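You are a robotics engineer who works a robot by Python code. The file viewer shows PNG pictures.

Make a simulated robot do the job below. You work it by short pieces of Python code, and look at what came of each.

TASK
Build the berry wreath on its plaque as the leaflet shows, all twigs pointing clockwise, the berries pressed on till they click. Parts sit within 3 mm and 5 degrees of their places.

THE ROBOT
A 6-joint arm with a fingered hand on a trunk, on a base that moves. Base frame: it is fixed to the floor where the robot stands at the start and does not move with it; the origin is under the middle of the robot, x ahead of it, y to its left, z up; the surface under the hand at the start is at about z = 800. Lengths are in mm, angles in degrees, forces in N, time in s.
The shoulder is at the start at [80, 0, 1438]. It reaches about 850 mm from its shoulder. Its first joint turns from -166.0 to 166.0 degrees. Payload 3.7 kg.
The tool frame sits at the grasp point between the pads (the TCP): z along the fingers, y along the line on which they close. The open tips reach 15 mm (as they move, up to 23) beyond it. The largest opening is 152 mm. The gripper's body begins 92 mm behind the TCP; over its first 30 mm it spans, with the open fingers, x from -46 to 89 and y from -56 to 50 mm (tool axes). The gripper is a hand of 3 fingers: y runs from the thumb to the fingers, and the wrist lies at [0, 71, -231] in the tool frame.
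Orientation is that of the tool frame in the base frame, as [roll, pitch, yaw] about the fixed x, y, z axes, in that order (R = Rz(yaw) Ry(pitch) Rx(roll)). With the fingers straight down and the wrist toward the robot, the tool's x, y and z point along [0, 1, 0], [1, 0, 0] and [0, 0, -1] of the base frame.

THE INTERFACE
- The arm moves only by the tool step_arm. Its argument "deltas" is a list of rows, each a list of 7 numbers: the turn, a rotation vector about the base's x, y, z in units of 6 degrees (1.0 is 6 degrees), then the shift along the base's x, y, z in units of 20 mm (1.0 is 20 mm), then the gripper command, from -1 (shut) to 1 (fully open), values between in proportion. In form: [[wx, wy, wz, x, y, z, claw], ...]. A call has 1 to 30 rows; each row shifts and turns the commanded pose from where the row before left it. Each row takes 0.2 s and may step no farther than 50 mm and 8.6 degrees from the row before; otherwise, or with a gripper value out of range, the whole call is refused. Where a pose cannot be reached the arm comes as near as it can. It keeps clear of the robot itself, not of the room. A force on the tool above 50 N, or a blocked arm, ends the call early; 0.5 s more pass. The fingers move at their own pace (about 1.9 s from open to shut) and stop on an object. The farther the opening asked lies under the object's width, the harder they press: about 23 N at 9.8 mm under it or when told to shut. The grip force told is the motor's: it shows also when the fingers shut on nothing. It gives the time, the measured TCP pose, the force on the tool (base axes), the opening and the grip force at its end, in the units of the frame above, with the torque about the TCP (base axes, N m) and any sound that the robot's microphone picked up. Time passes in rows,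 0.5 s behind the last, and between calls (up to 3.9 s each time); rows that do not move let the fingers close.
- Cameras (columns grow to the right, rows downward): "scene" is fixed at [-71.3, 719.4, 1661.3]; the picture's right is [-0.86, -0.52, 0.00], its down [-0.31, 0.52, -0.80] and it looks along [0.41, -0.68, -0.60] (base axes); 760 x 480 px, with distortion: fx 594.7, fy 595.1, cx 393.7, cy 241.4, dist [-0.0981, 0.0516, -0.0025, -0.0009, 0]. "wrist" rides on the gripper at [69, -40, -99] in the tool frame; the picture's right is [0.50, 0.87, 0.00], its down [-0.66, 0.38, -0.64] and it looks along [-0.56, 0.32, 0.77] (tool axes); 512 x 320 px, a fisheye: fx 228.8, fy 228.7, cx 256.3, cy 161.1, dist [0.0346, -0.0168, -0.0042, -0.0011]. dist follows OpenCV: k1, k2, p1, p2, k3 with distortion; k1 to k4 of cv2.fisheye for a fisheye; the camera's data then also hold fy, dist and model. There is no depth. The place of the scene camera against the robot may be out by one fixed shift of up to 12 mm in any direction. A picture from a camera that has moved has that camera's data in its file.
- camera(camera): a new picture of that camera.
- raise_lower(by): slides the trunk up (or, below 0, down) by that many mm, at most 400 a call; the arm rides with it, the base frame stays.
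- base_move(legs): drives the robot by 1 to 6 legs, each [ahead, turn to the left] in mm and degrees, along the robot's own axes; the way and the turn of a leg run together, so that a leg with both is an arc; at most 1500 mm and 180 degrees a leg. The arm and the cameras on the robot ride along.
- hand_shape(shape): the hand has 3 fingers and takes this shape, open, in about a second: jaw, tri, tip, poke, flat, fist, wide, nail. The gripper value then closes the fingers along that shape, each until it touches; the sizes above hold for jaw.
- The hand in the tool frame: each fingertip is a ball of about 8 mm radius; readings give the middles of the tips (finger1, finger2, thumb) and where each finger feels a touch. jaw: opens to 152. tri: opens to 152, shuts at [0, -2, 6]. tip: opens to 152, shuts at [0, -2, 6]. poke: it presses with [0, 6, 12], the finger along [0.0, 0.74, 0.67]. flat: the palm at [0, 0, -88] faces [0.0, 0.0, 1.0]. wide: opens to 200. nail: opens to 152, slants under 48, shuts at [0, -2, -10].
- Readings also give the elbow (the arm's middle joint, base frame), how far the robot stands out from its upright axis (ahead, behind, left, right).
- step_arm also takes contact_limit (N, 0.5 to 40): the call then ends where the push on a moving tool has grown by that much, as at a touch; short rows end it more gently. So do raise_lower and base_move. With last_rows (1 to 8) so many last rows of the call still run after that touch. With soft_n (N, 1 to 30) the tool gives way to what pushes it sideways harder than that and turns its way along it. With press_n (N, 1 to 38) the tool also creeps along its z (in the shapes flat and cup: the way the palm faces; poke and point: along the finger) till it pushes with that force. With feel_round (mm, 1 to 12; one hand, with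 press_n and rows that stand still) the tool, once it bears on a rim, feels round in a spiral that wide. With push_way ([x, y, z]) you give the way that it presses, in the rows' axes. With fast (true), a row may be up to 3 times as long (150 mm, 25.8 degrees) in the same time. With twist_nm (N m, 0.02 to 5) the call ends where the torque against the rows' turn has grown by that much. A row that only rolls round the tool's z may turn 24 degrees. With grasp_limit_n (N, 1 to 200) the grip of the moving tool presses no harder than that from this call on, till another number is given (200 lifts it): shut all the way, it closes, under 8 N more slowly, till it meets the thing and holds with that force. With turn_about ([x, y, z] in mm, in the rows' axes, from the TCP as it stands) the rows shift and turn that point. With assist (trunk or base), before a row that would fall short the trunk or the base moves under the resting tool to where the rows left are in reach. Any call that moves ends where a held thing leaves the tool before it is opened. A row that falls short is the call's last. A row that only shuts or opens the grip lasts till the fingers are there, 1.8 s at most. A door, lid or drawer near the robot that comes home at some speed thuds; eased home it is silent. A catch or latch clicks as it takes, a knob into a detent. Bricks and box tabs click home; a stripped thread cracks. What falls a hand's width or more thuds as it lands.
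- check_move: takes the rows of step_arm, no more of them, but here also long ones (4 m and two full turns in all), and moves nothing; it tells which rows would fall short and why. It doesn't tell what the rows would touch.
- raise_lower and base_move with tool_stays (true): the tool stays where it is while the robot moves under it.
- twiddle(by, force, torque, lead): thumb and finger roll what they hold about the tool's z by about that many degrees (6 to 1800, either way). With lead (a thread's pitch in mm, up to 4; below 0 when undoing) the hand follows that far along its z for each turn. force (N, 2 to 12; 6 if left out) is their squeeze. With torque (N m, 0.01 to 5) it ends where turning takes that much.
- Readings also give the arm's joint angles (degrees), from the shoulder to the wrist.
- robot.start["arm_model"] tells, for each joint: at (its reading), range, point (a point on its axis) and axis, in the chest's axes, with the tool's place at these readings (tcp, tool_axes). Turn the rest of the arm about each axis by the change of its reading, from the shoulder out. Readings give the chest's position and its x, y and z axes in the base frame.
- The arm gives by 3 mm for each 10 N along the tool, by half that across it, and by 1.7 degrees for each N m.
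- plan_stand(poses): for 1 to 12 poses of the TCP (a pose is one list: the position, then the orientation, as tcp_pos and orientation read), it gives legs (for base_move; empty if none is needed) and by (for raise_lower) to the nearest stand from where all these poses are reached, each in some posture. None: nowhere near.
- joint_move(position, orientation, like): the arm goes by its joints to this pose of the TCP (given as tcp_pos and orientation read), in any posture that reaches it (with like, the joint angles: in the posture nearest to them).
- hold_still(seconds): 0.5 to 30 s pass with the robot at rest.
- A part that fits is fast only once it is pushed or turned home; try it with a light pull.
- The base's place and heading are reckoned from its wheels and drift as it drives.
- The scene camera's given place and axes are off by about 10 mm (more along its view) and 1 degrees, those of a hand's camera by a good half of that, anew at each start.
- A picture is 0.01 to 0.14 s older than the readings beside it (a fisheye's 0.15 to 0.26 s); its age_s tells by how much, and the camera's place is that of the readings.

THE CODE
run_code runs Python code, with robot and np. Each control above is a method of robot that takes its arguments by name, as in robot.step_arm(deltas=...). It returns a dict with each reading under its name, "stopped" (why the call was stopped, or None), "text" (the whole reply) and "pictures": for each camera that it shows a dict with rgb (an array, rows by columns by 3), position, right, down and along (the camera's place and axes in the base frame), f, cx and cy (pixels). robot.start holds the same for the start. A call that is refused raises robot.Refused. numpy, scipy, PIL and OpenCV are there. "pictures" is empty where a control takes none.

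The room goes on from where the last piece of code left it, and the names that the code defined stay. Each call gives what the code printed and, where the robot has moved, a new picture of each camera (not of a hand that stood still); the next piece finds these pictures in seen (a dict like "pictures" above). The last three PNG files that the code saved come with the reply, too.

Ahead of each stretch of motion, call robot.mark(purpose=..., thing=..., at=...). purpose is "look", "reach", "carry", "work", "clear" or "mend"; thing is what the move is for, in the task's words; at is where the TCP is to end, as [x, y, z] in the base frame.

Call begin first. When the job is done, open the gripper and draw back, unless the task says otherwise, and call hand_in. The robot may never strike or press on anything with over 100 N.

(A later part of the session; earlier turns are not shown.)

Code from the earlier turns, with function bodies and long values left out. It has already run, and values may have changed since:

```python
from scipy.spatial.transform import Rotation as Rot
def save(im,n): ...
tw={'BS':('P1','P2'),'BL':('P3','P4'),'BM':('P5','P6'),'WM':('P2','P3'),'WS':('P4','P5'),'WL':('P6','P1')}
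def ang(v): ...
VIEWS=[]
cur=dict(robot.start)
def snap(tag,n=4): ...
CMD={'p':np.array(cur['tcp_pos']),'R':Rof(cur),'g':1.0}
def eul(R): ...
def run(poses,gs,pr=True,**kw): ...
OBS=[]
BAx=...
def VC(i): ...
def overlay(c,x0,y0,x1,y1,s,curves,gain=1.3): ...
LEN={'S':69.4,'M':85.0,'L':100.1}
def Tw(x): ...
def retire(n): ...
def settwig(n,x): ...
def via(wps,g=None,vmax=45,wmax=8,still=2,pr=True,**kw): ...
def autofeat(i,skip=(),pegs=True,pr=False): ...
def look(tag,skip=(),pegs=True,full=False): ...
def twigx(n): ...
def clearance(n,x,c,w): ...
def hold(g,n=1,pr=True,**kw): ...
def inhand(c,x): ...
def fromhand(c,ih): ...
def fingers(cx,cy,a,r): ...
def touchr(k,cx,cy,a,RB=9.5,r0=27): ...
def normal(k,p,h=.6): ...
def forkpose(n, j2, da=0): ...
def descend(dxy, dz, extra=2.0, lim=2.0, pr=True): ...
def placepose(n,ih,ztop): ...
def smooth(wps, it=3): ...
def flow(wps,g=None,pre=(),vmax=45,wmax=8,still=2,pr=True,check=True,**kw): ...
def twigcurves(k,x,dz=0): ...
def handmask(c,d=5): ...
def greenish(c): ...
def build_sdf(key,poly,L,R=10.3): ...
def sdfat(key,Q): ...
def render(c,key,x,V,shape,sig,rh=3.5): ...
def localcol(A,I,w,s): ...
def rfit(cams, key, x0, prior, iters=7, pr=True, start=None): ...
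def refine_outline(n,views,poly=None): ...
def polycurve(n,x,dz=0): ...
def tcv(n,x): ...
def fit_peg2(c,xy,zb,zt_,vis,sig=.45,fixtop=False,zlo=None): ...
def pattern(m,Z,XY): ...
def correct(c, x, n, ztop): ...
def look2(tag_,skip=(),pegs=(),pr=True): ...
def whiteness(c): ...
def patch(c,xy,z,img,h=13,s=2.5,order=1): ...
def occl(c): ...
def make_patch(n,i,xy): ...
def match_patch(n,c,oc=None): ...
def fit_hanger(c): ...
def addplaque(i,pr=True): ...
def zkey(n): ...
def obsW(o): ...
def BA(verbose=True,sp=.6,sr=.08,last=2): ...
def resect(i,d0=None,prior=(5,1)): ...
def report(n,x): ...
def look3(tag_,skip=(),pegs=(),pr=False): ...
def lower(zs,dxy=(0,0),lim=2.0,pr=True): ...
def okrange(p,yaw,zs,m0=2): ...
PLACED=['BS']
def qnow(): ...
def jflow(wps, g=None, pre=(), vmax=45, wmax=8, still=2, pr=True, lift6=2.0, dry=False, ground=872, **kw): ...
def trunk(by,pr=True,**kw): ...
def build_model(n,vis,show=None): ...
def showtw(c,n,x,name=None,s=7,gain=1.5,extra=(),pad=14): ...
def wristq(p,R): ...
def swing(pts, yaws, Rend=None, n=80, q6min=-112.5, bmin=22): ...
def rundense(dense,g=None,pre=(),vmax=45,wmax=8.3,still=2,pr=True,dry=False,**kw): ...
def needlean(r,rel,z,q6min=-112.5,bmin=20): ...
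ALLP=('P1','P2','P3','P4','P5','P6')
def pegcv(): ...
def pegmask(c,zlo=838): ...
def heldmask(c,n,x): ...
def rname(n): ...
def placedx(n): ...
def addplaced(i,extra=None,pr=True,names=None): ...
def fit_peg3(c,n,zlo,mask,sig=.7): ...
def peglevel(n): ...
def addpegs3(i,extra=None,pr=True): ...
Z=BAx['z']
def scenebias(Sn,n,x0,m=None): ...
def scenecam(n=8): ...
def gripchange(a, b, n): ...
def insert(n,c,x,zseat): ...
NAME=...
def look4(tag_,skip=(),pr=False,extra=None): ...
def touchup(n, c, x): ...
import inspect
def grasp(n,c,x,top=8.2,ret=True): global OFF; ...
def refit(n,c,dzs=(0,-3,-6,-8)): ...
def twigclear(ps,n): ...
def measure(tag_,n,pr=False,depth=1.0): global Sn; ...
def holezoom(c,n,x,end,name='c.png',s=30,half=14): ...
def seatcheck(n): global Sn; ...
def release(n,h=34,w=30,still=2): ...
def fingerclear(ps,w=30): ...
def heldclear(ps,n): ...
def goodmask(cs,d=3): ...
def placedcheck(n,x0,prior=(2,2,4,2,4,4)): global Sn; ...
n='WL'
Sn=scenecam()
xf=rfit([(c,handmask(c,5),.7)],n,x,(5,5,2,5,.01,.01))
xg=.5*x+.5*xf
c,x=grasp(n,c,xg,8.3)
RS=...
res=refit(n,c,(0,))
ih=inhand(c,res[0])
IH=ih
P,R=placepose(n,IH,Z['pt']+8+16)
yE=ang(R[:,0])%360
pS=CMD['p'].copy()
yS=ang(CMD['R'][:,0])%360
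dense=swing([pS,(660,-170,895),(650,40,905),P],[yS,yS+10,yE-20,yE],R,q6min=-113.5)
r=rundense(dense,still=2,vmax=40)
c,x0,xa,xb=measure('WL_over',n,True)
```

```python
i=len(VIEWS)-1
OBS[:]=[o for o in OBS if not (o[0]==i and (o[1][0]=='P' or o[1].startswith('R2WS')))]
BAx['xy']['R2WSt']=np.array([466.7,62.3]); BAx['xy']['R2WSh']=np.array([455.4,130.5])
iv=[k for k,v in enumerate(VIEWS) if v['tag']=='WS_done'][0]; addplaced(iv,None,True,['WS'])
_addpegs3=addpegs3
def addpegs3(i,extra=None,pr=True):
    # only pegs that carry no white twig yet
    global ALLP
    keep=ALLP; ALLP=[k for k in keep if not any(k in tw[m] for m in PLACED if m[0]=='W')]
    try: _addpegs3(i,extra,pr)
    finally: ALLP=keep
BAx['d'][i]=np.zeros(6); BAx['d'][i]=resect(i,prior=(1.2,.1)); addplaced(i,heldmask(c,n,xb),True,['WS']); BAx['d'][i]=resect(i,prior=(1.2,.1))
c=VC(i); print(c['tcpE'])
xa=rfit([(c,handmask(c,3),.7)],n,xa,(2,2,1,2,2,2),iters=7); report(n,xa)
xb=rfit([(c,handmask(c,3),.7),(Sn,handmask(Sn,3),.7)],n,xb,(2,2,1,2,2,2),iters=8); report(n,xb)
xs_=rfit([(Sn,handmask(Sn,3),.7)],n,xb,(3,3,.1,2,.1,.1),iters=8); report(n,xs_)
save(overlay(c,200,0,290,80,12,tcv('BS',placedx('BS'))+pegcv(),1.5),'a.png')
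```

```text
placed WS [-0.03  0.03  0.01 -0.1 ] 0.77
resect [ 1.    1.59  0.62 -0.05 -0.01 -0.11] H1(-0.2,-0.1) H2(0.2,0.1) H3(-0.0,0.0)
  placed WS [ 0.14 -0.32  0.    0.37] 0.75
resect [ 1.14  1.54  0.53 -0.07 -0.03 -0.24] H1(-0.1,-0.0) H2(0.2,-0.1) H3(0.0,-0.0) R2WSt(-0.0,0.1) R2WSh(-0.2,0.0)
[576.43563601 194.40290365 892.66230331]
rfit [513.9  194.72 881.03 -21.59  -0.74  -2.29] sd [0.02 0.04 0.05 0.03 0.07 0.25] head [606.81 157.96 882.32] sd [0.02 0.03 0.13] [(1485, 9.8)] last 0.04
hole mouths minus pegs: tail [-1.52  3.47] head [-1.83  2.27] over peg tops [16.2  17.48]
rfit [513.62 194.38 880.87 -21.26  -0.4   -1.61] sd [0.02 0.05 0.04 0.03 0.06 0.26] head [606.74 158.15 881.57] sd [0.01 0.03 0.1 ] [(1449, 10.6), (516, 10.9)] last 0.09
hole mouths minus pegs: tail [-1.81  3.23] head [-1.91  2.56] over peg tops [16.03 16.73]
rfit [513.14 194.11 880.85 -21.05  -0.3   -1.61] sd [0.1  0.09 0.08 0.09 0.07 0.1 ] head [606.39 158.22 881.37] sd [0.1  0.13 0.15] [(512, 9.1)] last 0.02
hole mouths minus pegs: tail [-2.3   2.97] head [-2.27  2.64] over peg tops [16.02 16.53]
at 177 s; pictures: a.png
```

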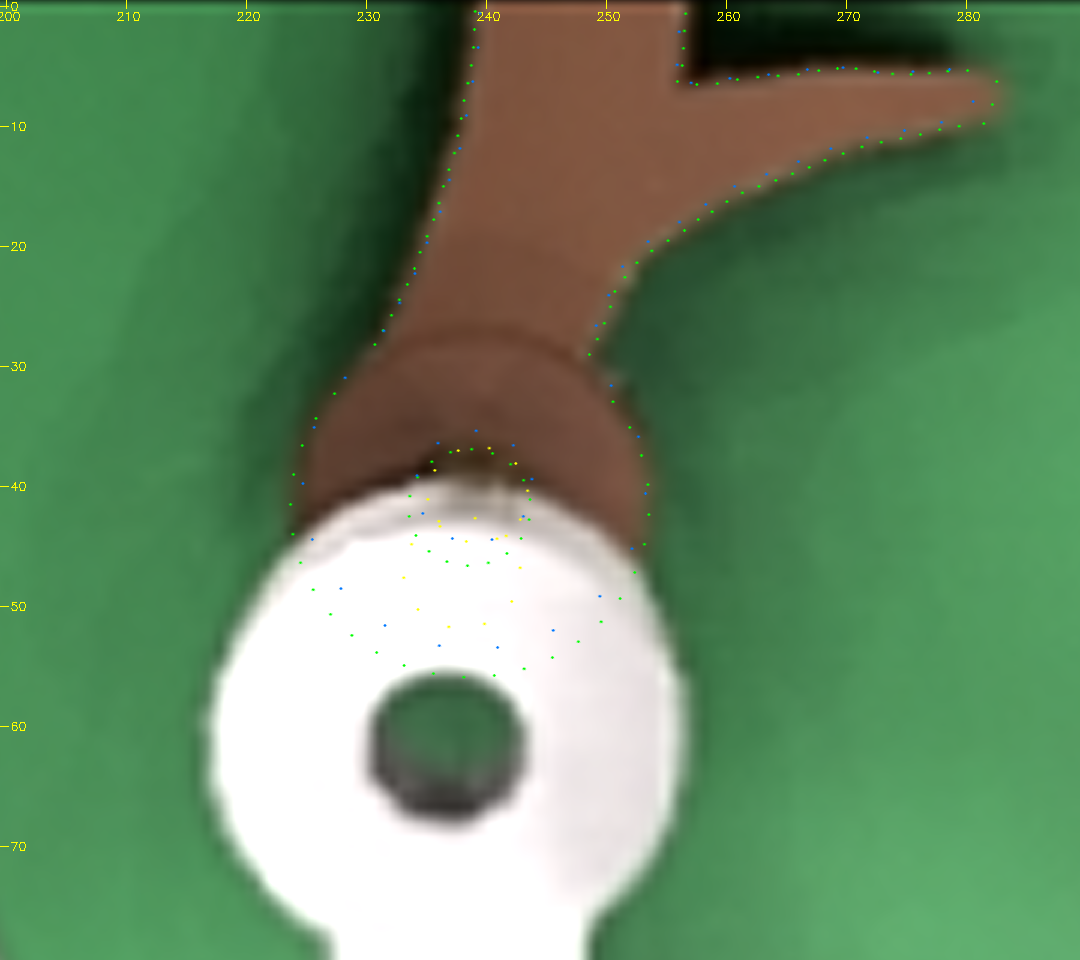

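```python
src=inspect.getsource(addplaced).replace('vis.mean()<.4','vis.mean()<.28'); exec(src)
xm=xb.copy(); IH=inhand(c,xm)
P,R=correct(c,xm,n,Z['pt']+8+3.0); d=P-CMD['p']; print(d,eul(R))
P[:2]=CMD['p'][:2]+d[:2]*.85
robot.mark(purpose='carry',thing=NAME[n],at=list(np.round(P)))
r=via([(P,R)],vmax=6,wmax=1.5,still=3)
def measure(tag_,n,pr=False,depth=1.0):
    global Sn
    snap(tag_); i=len(VIEWS)-1; c=VC(i); x0=fromhand(c,IH); hm=heldmask(c,n,x0)
    addplaque(i,pr); BAx['d'][i]=resect(i,prior=(1.2,.1))
    autofeat(i,(n,),False,pr); addplaced(i,hm,pr); addpegs3(i,hm,pr)
    BAx['d'][i]=resect(i,prior=(1.2,.1))
    c=VC(i); print('tcpE',np.round(c['tcpE'],2),eul(c['RtE']),'cmd',np.round(CMD['p'],2),eul(CMD['R']),'off',np.round(c['tcpE']-CMD['p'],2))
    Sn=scenecam(); x0=fromhand(c,IH); print('by grip:',end=' '); report(n,x0)
    xa=rfit([(c,handmask(c,3),.7)],n,x0,(2,2,depth,2,2,2),iters=7); report(n,xa)
    xb=rfit([(c,handmask(c,3),.7),(Sn,handmask(Sn,3),.7)],n,x0,(2,2,depth,2,2,2),iters=8); report(n,xb)
    showtw(c,n,xb,'a.png',6,1.0,pegcv(),25); showtw(Sn,n,xb,'b.png',14,1.0,pegcv(),16)
    return c,x0,xa,xb
c,x0,xa,xb=measure('WL_near',n,True); holezoom(c,n,xb,1)
xs_=rfit([(Sn,handmask(Sn,3),.7)],n,xb,(3,3,.1,2,.1,.1),iters=8); report(n,xs_)
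```

```text
[  1.6640416   -3.35706848 -12.80225406] [178.3  -1.1 -86.4]
time_s 178.3 | tcp_pos [577.6, 189.2, 879.1] | orientation [178.5, -0.9, -86.1] | wrist_force [0.5, -0.6, 0.0] | moment [-0.01, -0.01, 0.0] | grip_width 15.5 | grasp_force 5.0 | fingertips [[12.0, 6.8, 3.9], [-11.0, 6.4, 5.2], [-0.1, -12.3, 5.9]] | joint angles [-30.6, 12.7, 0.0, 90.0, -18.2, -68.7, -152.1] | chest position [113.8, 1.6, 1414.2] | stopped None
    mean force [0.11, -0.24, -0.23]
    touch [[8.0, 10.0, 12.8], [-7.2, 8.7, 13.9], [0.4, -12.1, 13.9]]
    joints allow a turn about the tool's z of [100.0, -10.0]
81 [('H1', [0.42, -1.25], 0.18), ('H2', [0.44, -0.3], 0.1), ('H3', [0.43, -0.81], 0.08)]
resect [ 0.75  0.96  0.8  -0.02 -0.   -0.02] H1(-0.1,0.0) H2(0.1,-0.0) H3(-0.0,0.0)
features []
  placed BS [ 0.25  0.15  0.   -0.47] 0.29
  placed BL [-0.02 -0.28  0.   -0.29] 0.51
  placed WS [ 0.08 -0.1   0.    0.06] 0.75
resect [ 0.84  0.94  0.81 -0.01  0.04 -0.05] H1(-0.0,-0.0) H2(0.0,-0.0) H3(-0.0,-0.0) R1BSt(0.5,0.1) R1BSh(-0.2,-0.6) R1BLt(-0.2,0.2) R1BLh(0.2,0.2) R2WSt(-0.1,0.1) R2WSh(-0.1,-0.0)
tcpE [578.62 189.62 879.92] [178.3  -0.9 -86.2] cmd [579.81 188.58 879.01] [178.3  -1.1 -86.4] off [-1.19  1.04  0.91]
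by grip: hole mouths minus pegs: tail [ 0.48 -1.83] head [ 0.88 -1.19] over peg tops [2.97 3.04]
rfit [516.19 189.43 868.   -20.84  -0.51  -0.92] sd [0.02 0.04 0.05 0.02 0.06 0.21] head [609.57 153.88 868.88] sd [0.01 0.03 0.12] [(1451, 11.1)] last 0.02
hole mouths minus pegs: tail [ 0.81 -1.63] head [ 0.97 -1.62] over peg tops [3.16 4.04]
rfit [516.06 189.61 867.74 -20.78  -0.05  -0.79] sd [0.02 0.03 0.04 0.02 0.05 0.2 ] head [609.48 154.16 867.84] sd [0.01 0.03 0.09] [(1443, 11.6), (500, 12.7)] last 0.05
hole mouths minus pegs: tail [ 0.62 -1.41] head [ 0.83 -1.3 ] over peg tops [2.9 3. ]
rfit [515.68 189.78 867.76 -20.53   0.05  -0.79] sd [0.1  0.09 0.09 0.08 0.05 0.1 ] head [609.25 154.74 867.67] sd [0.1  0.13 0.12] [(504, 11.2)] last 0.01
hole mouths minus pegs: tail [ 0.23 -1.24] head [ 0.59 -0.72] over peg tops [2.92 2.83]
at 178 s; pictures: scene, wrist, a.png, b.png, c.png
```

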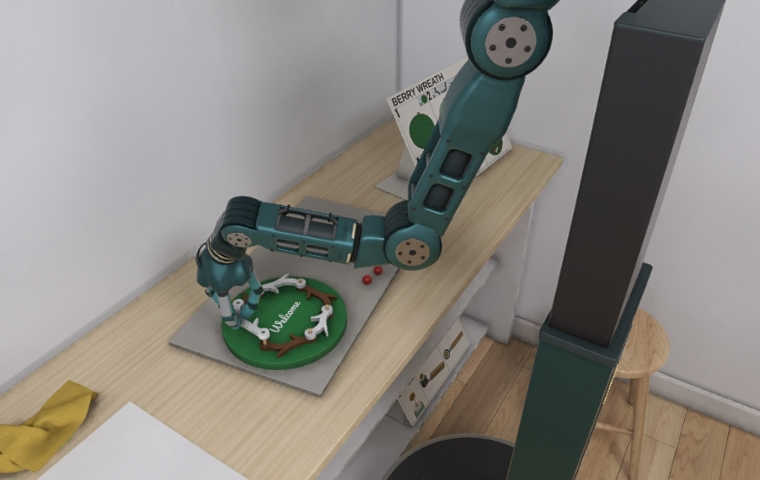

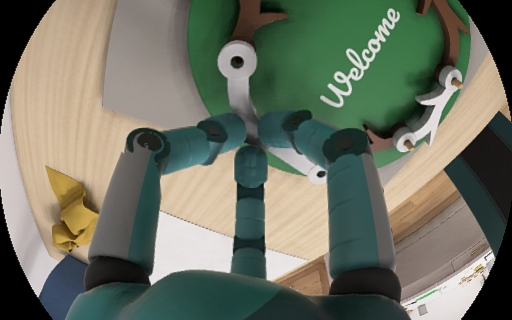

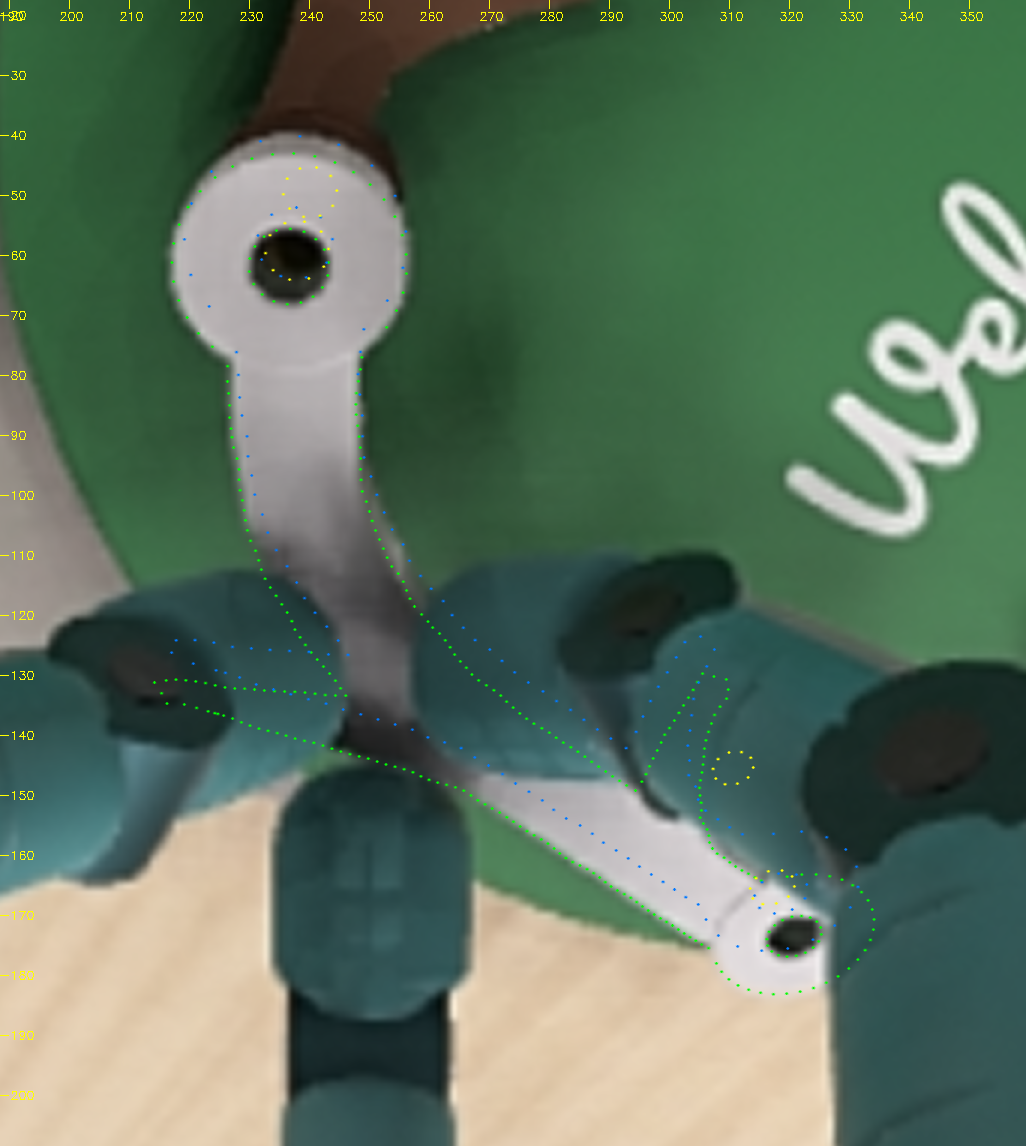

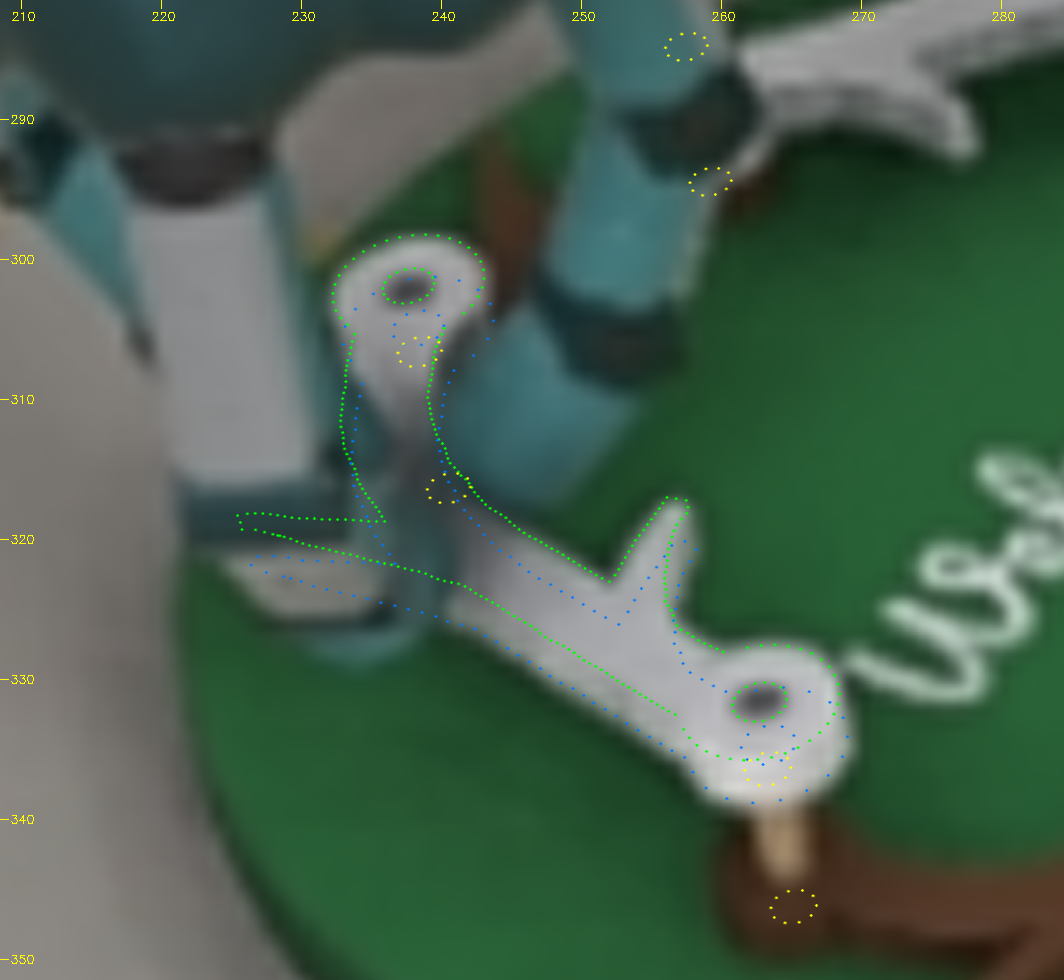

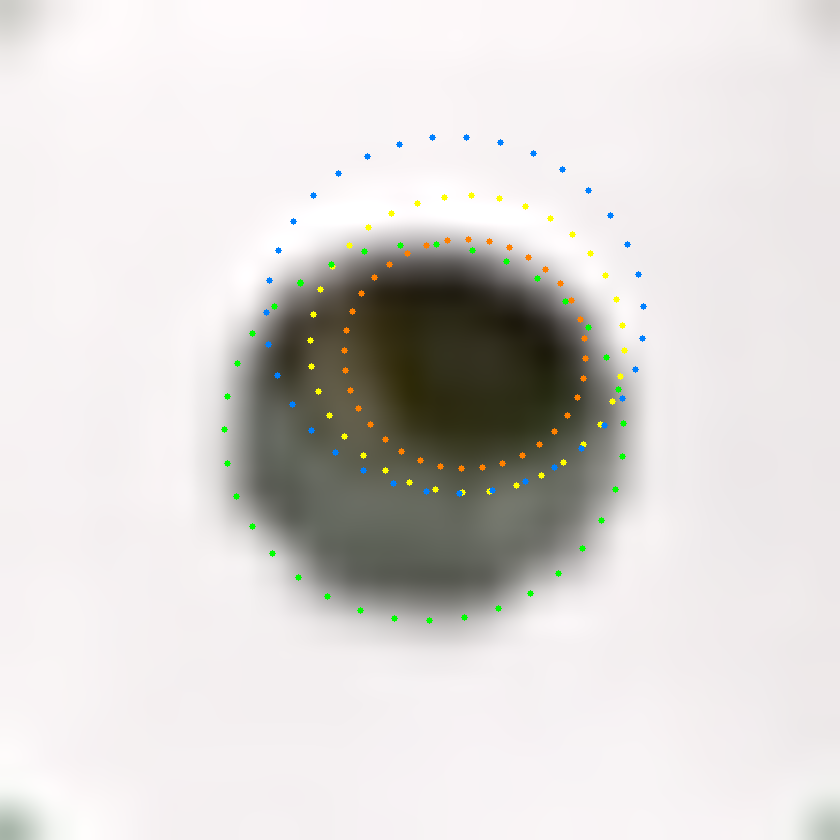

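```python
xm=.75*xb+.25*xs_; IH=inhand(c,xm)
r=via([(CMD['p']+[-.45,.7,-1.4],CMD['R'])],vmax=3,wmax=1,still=3)
c,x0,xa,xb=measure('WL_near2',n); holezoom(c,n,xb,1)
xs_=rfit([(Sn,handmask(Sn,3),.7)],n,xb,(3,3,.1,2,.1,.1),iters=8); report(n,xs_)
```

```text
time_s 179.2 | tcp_pos [577.3, 190.4, 879.0] | orientation [178.5, -0.9, -86.1] | wrist_force [0.6, 0.2, -0.6] | moment [-0.03, -0.03, 0.0] | grip_width 15.5 | grasp_force 4.9 | fingertips [[12.0, 6.8, 3.9], [-11.0, 6.4, 5.2], [-0.1, -12.3, 5.9]] | joint angles [-30.8, 12.6, 0.0, 89.7, -18.4, -68.5, -151.9] | chest position [113.8, 1.5, 1414.2] | stopped None
    mean force [0.14, -0.26, -0.39]
    touch [[8.3, 10.2, 13.3], [-6.8, 9.2, 14.3], [-0.1, -11.2, 13.7]]
    joints allow a turn about the tool's z of [100.0, -10.0]
resect [ 0.39  0.27  0.12 -0.01 -0.   -0.02] H1(-0.0,-0.0) H2(0.0,0.0) H3(-0.0,-0.0)
resect [ 0.41  0.28  0.09 -0.01  0.02 -0.04] H1(-0.0,-0.0) H2(0.0,-0.0) H3(-0.0,-0.0) R1BSt(0.4,0.2) R1BSh(-0.2,-0.5) R1BLt(-0.2,0.2) R1BLh(0.2,0.3) R2WSt(-0.1,0.0) R2WSh(-0.1,0.0)
tcpE [578.05 190.76 878.95] [178.4  -0.9 -86.2] cmd [579.36 189.28 877.61] [178.3  -1.1 -86.4] off [-1.31  1.48  1.34]
by grip: hole mouths minus pegs: tail [-0.03 -0.23] head [ 0.22 -0.  ] over peg tops [1.89 2.  ]
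rfit [515.62 190.57 866.97 -20.83  -0.54  -0.88] sd [0.02 0.04 0.05 0.02 0.07 0.21] head [609.01 155.04 867.91] sd [0.01 0.03 0.12] [(1437, 11.0)] last 0.01
hole mouths minus pegs: tail [ 0.25 -0.49] head [ 0.42 -0.46] over peg tops [2.13 3.07]
rfit [515.49 190.71 866.74 -20.76  -0.1   -0.69] sd [0.02 0.03 0.05 0.02 0.06 0.21] head [608.92 155.3  866.91] sd [0.01 0.03 0.09] [(1425, 11.4), (497, 12.8)] last 0.01
hole mouths minus pegs: tail [ 0.06 -0.3 ] head [ 0.28 -0.15] over peg tops [1.9  2.07]
rfit [515.04 190.88 866.74 -20.62   0.03  -0.69] sd [0.11 0.1  0.09 0.09 0.07 0.09] head [608.56 155.69 866.69] sd [0.11 0.15 0.15] [(497, 10.9)] last 0.05
hole mouths minus pegs: tail [-0.4  -0.13] head [-0.09  0.25] over peg tops [1.9  1.85]
at 179 s; pictures: scene, wrist, a.png, b.png, c.png
```

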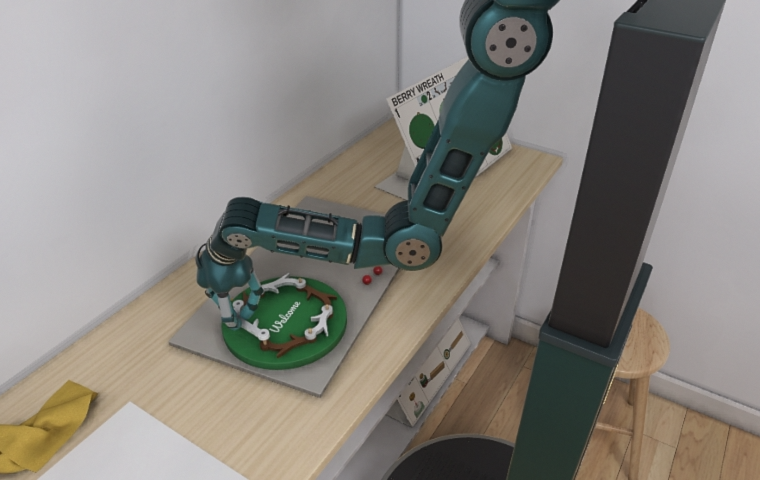

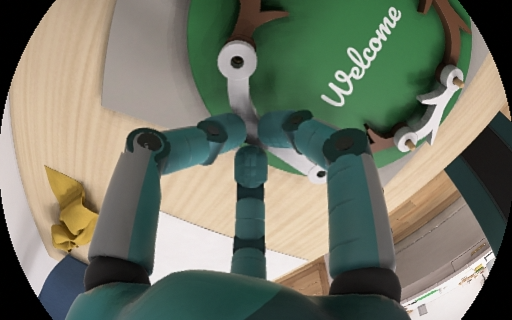

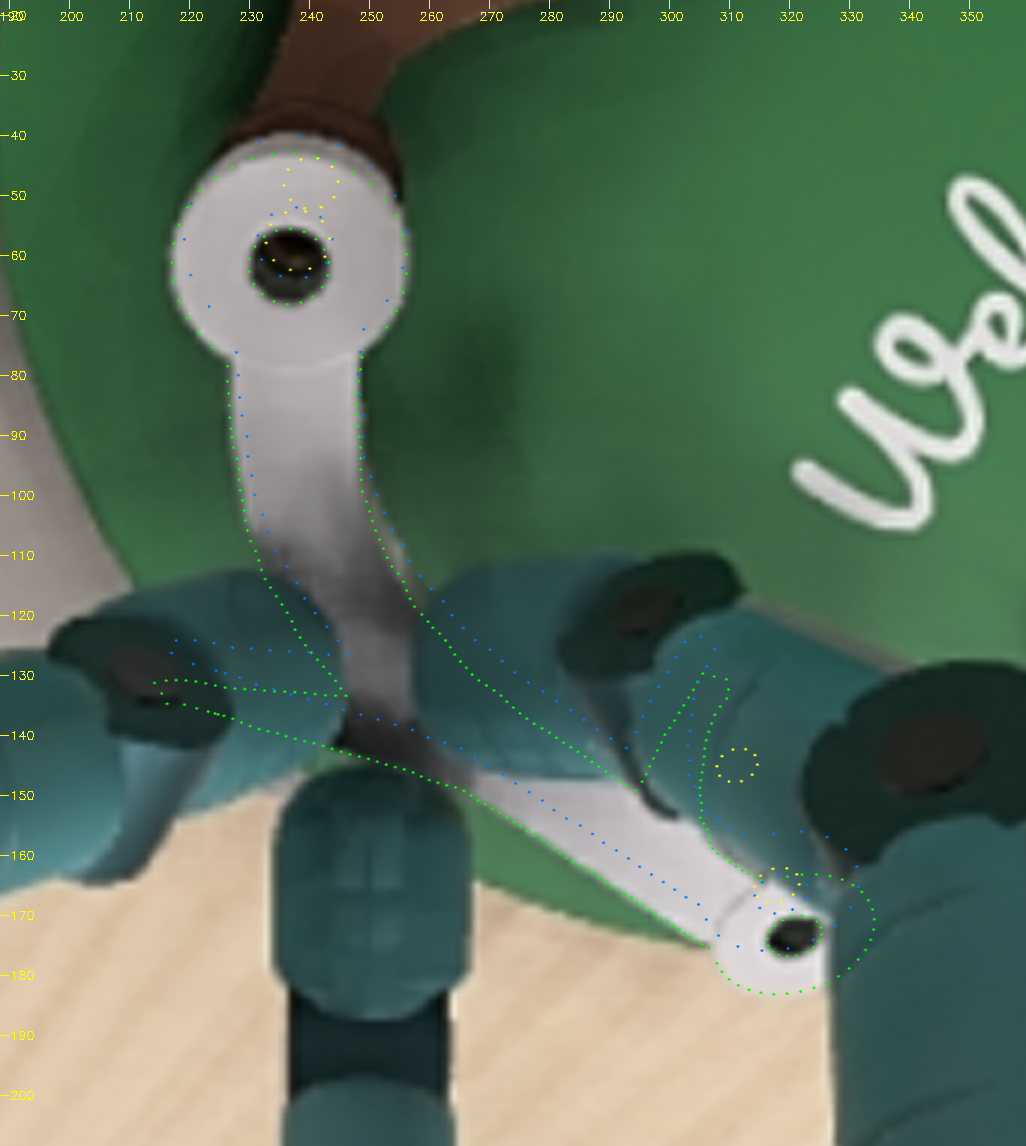

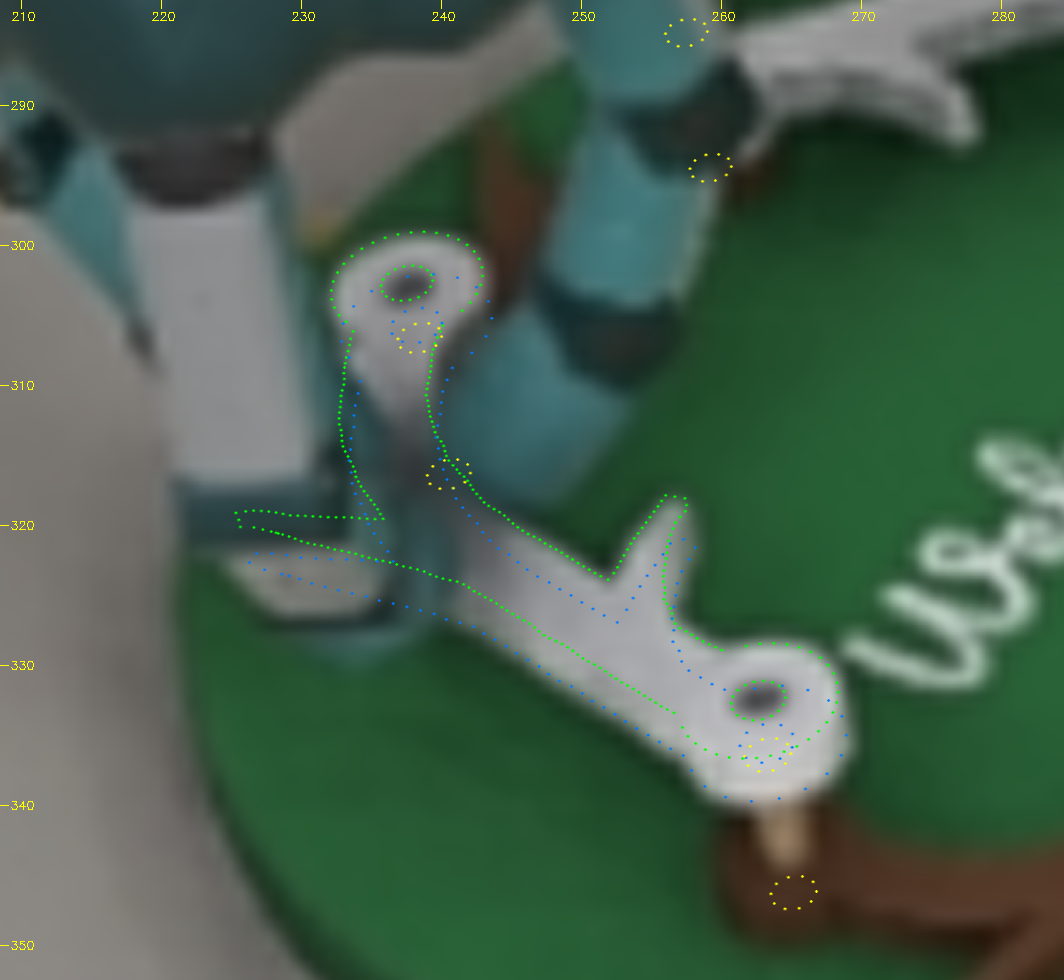

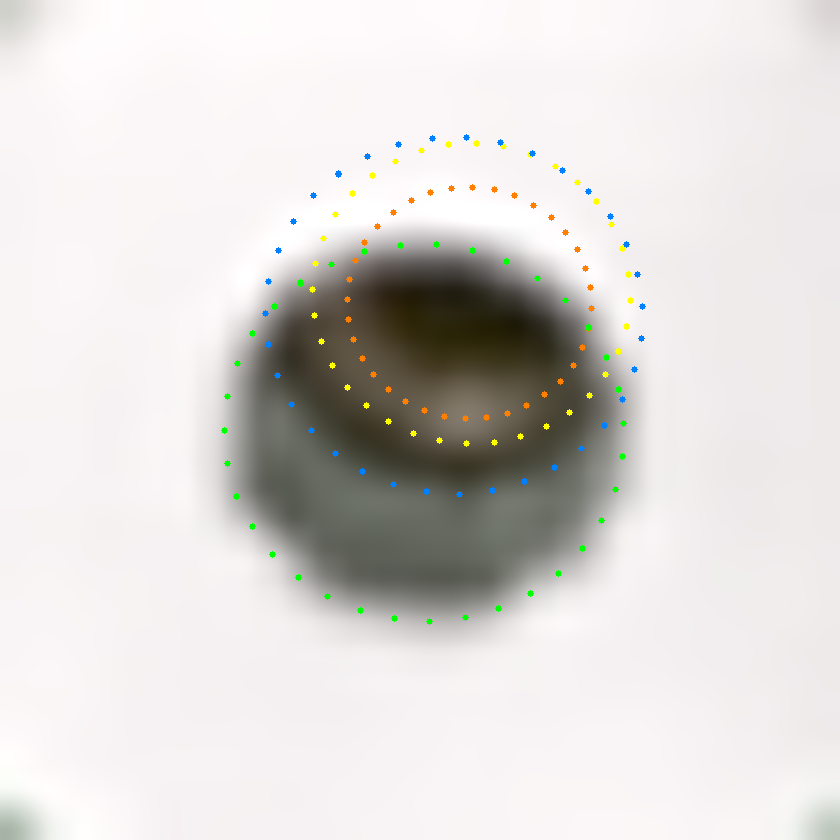

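```python
xm=.75*xb+.25*xs_; IH=inhand(c,xm); Z['l2']=847.8
robot.mark(purpose='carry',thing=NAME[n],at=list(np.round(CMD['p']-[0,0,19])))
ok=insert(n,c,xm,Z['l2'])
print(ok)
c,xs=seatcheck(n)
```

```text
time_s 181.5 | tcp_pos [578.5, 190.1, 869.8] | orientation [178.5, -0.9, -86.1] | wrist_force [0.5, -1.7, -0.2] | moment [-0.01, 0.02, 0.0] | grip_width 15.5 | grasp_force 4.3 | fingertips [[12.0, 6.8, 3.9], [-11.0, 6.4, 5.2], [-0.1, -12.3, 5.9]] | joint angles [-30.8, 12.6, 0.0, 87.9, -18.6, -66.7, -151.2] | chest position [113.8, 1.6, 1414.2] | stopped None
    touch [[7.9, 10.0, 12.8], [-7.1, 10.1, 13.9], [-0.6, -12.4, 14.6]]
    joints allow a turn about the tool's z of [100.0, -10.0]
grip change px 0.66
time_s 183.8 | tcp_pos [576.2, 189.4, 860.2] | orientation [178.4, -0.9, -86.1] | wrist_force [0.5, -0.8, 1.3] | moment [0.0, 0.0, -0.01] | grip_width 16.9 | grasp_force 6.5 | fingertips [[12.0, 6.8, 3.9], [-11.0, 5.6, 3.9], [0.3, -12.6, 3.7]] | joint angles [-30.7, 12.5, 0.0, 85.7, -18.9, -64.6, -150.5] | chest position [113.7, 1.4, 1414.1] | stopped stopped in row 8: the force on the tool changed by as much as was asked; the commanded pose now lies on the row's line, as far along as the tool got
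    touch [[8.1, 9.4, 11.9], [-6.3, 9.6, 13.3], [0.0, -11.6, 13.8]]
    joints allow a turn about the tool's z of [330.0, -10.0]
    stopped in row 8 the force on the tool changed by as much as was asked; the commanded pose now lies on the row's line, as far along as the tool got
True
rfit [515.01 190.39 847.92 -21.62  -1.7   -4.09] sd [0.03 0.05 0.09 0.03 0.08 0.22] head [607.85 153.59 850.89] sd [0.02 0.03 0.11] [(1240, 11.3), (364, 13.1)] last 0.01
hole mouths minus pegs: tail [-0.39 -1.14] head [-0.76 -2.39] over peg tops [-16.9  -13.93]
at 184 s; pictures: scene, wrist, a.png, b.png, c.png
```

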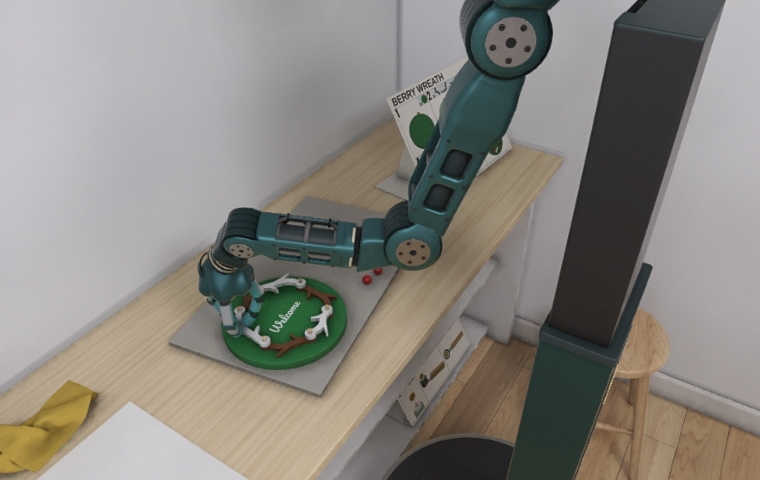

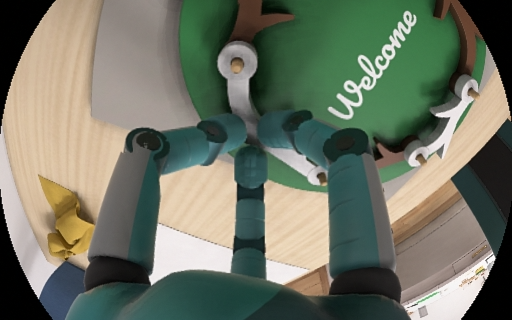

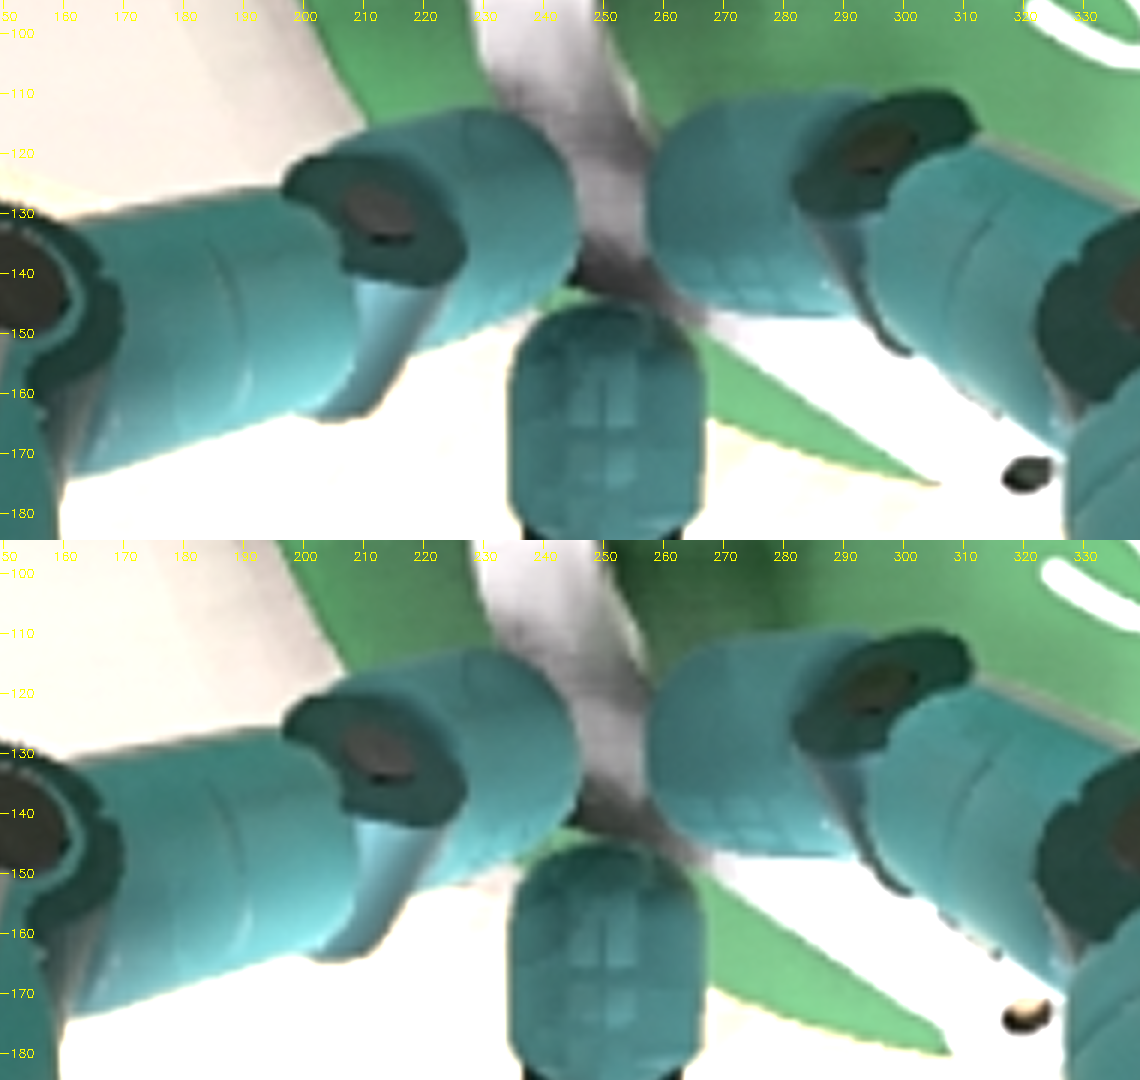

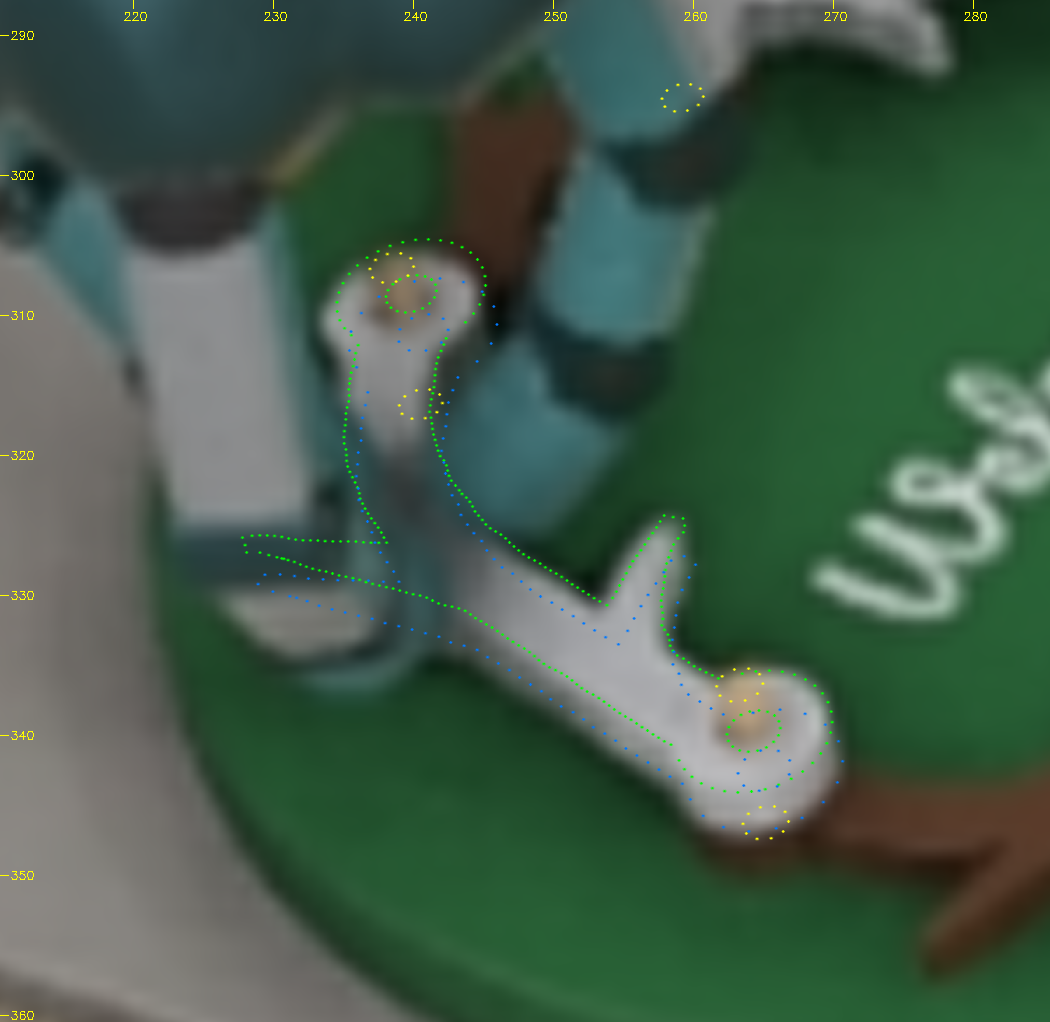

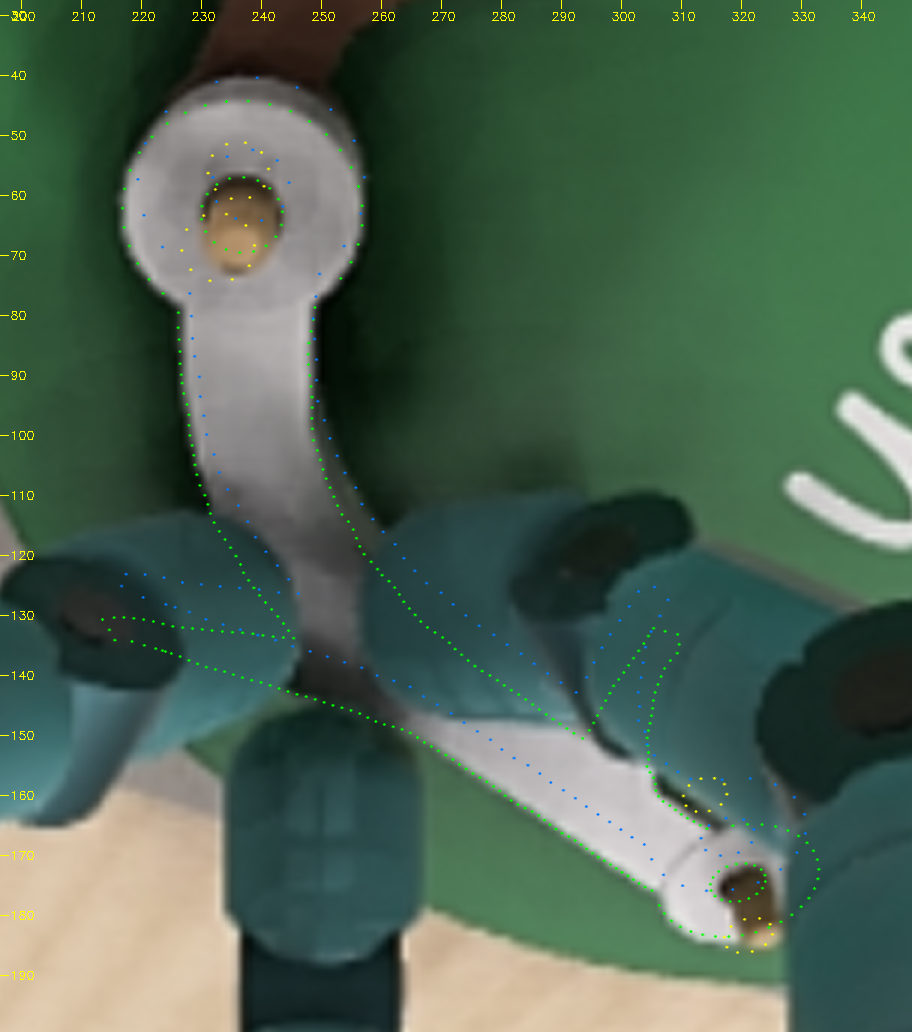

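```python
r=release(n,h=34)
def placedcheck(n,x0,prior=(2,2,4,2,4,4)):
    global Sn
    snap(n+'_done'); i=len(VIEWS)-1; addplaque(i,False); BAx['d'][i]=resect(i,prior=(1.2,.1)); autofeat(i,(),False); addplaced(i,heldmask(VC(i),n,x0),False,[k for k in PLACED if k!=n])
    BAx['d'][i]=resect(i,prior=(1.2,.1)); c=VC(i); Sn=scenecam()
    xs2=rfit([(c,np.maximum(handmask(c,3),pegmask(c,x0[2])),.7),(Sn,np.maximum(handmask(Sn,3),pegmask(Sn,x0[2])),.7)],n,x0,prior,iters=10); report(n,xs2)
    showtw(Sn,n,xs2,'b.png',14,1.0,pegcv(),16); showtw(c,n,xs2,'c.png',7,1.0,pegcv(),16)
    return c,xs2
c,xs2=placedcheck(n,placedx(n))
o_,R_=Tw(xs2); BAx['xy']['R2WLt']=o_[:2].copy(); BAx['xy']['R2WLh']=(o_+R_[:,0]*LEN['L'])[:2].copy(); addplaced(len(VIEWS)-1,None,True,['WL'])
```

```text
time_s 186.0 | tcp_pos [576.5, 192.0, 893.4] | orientation [178.5, -0.9, -86.1] | wrist_force [0.0, 0.3, -0.4] | moment [-0.04, 0.01, 0.03] | grip_width 30.1 | grasp_force 0.1 | fingertips [[20.2, 11.0, 5.7], [-19.1, 11.7, 5.9], [-0.1, -23.0, 6.5]] | joint angles [-30.8, 12.9, 0.0, 92.7, -18.0, -71.6, -152.9] | chest position [113.8, 1.6, 1414.2] | stopped None
    mean force [-0.18, 0.09, 0.21]
    joints allow a turn about the tool's z of [90.0, -10.0]
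resect [ 0.46  0.01  0.47 -0.01 -0.   -0.01] H1(-0.0,0.0) H2(0.0,-0.0) H3(-0.0,0.0)
resect [ 0.54  0.05  0.41 -0.03  0.09 -0.02] H1(-0.0,-0.0) H2(0.0,-0.1) H3(-0.0,-0.1) R1BLt(-0.2,0.2) R1BLh(0.2,0.2) R2WSt(0.1,0.1) R2WSh(0.0,-0.1)
rfit [515.64 190.43 847.93 -21.03  -0.61  -1.1 ] sd [0.02 0.04 0.08 0.03 0.08 0.17] head [608.9  154.58 848.99] sd [0.02 0.03 0.11] [(1311, 12.7), (495, 11.5)] last 0.03
hole mouths minus pegs: tail [ 0.26 -0.66] head [ 0.31 -0.95] over peg tops [-16.91 -15.85]
  placed WL [-0.02  0.06  0.01  0.01] 0.5
at 186 s; pictures: scene, wrist, b.png, c.png
```

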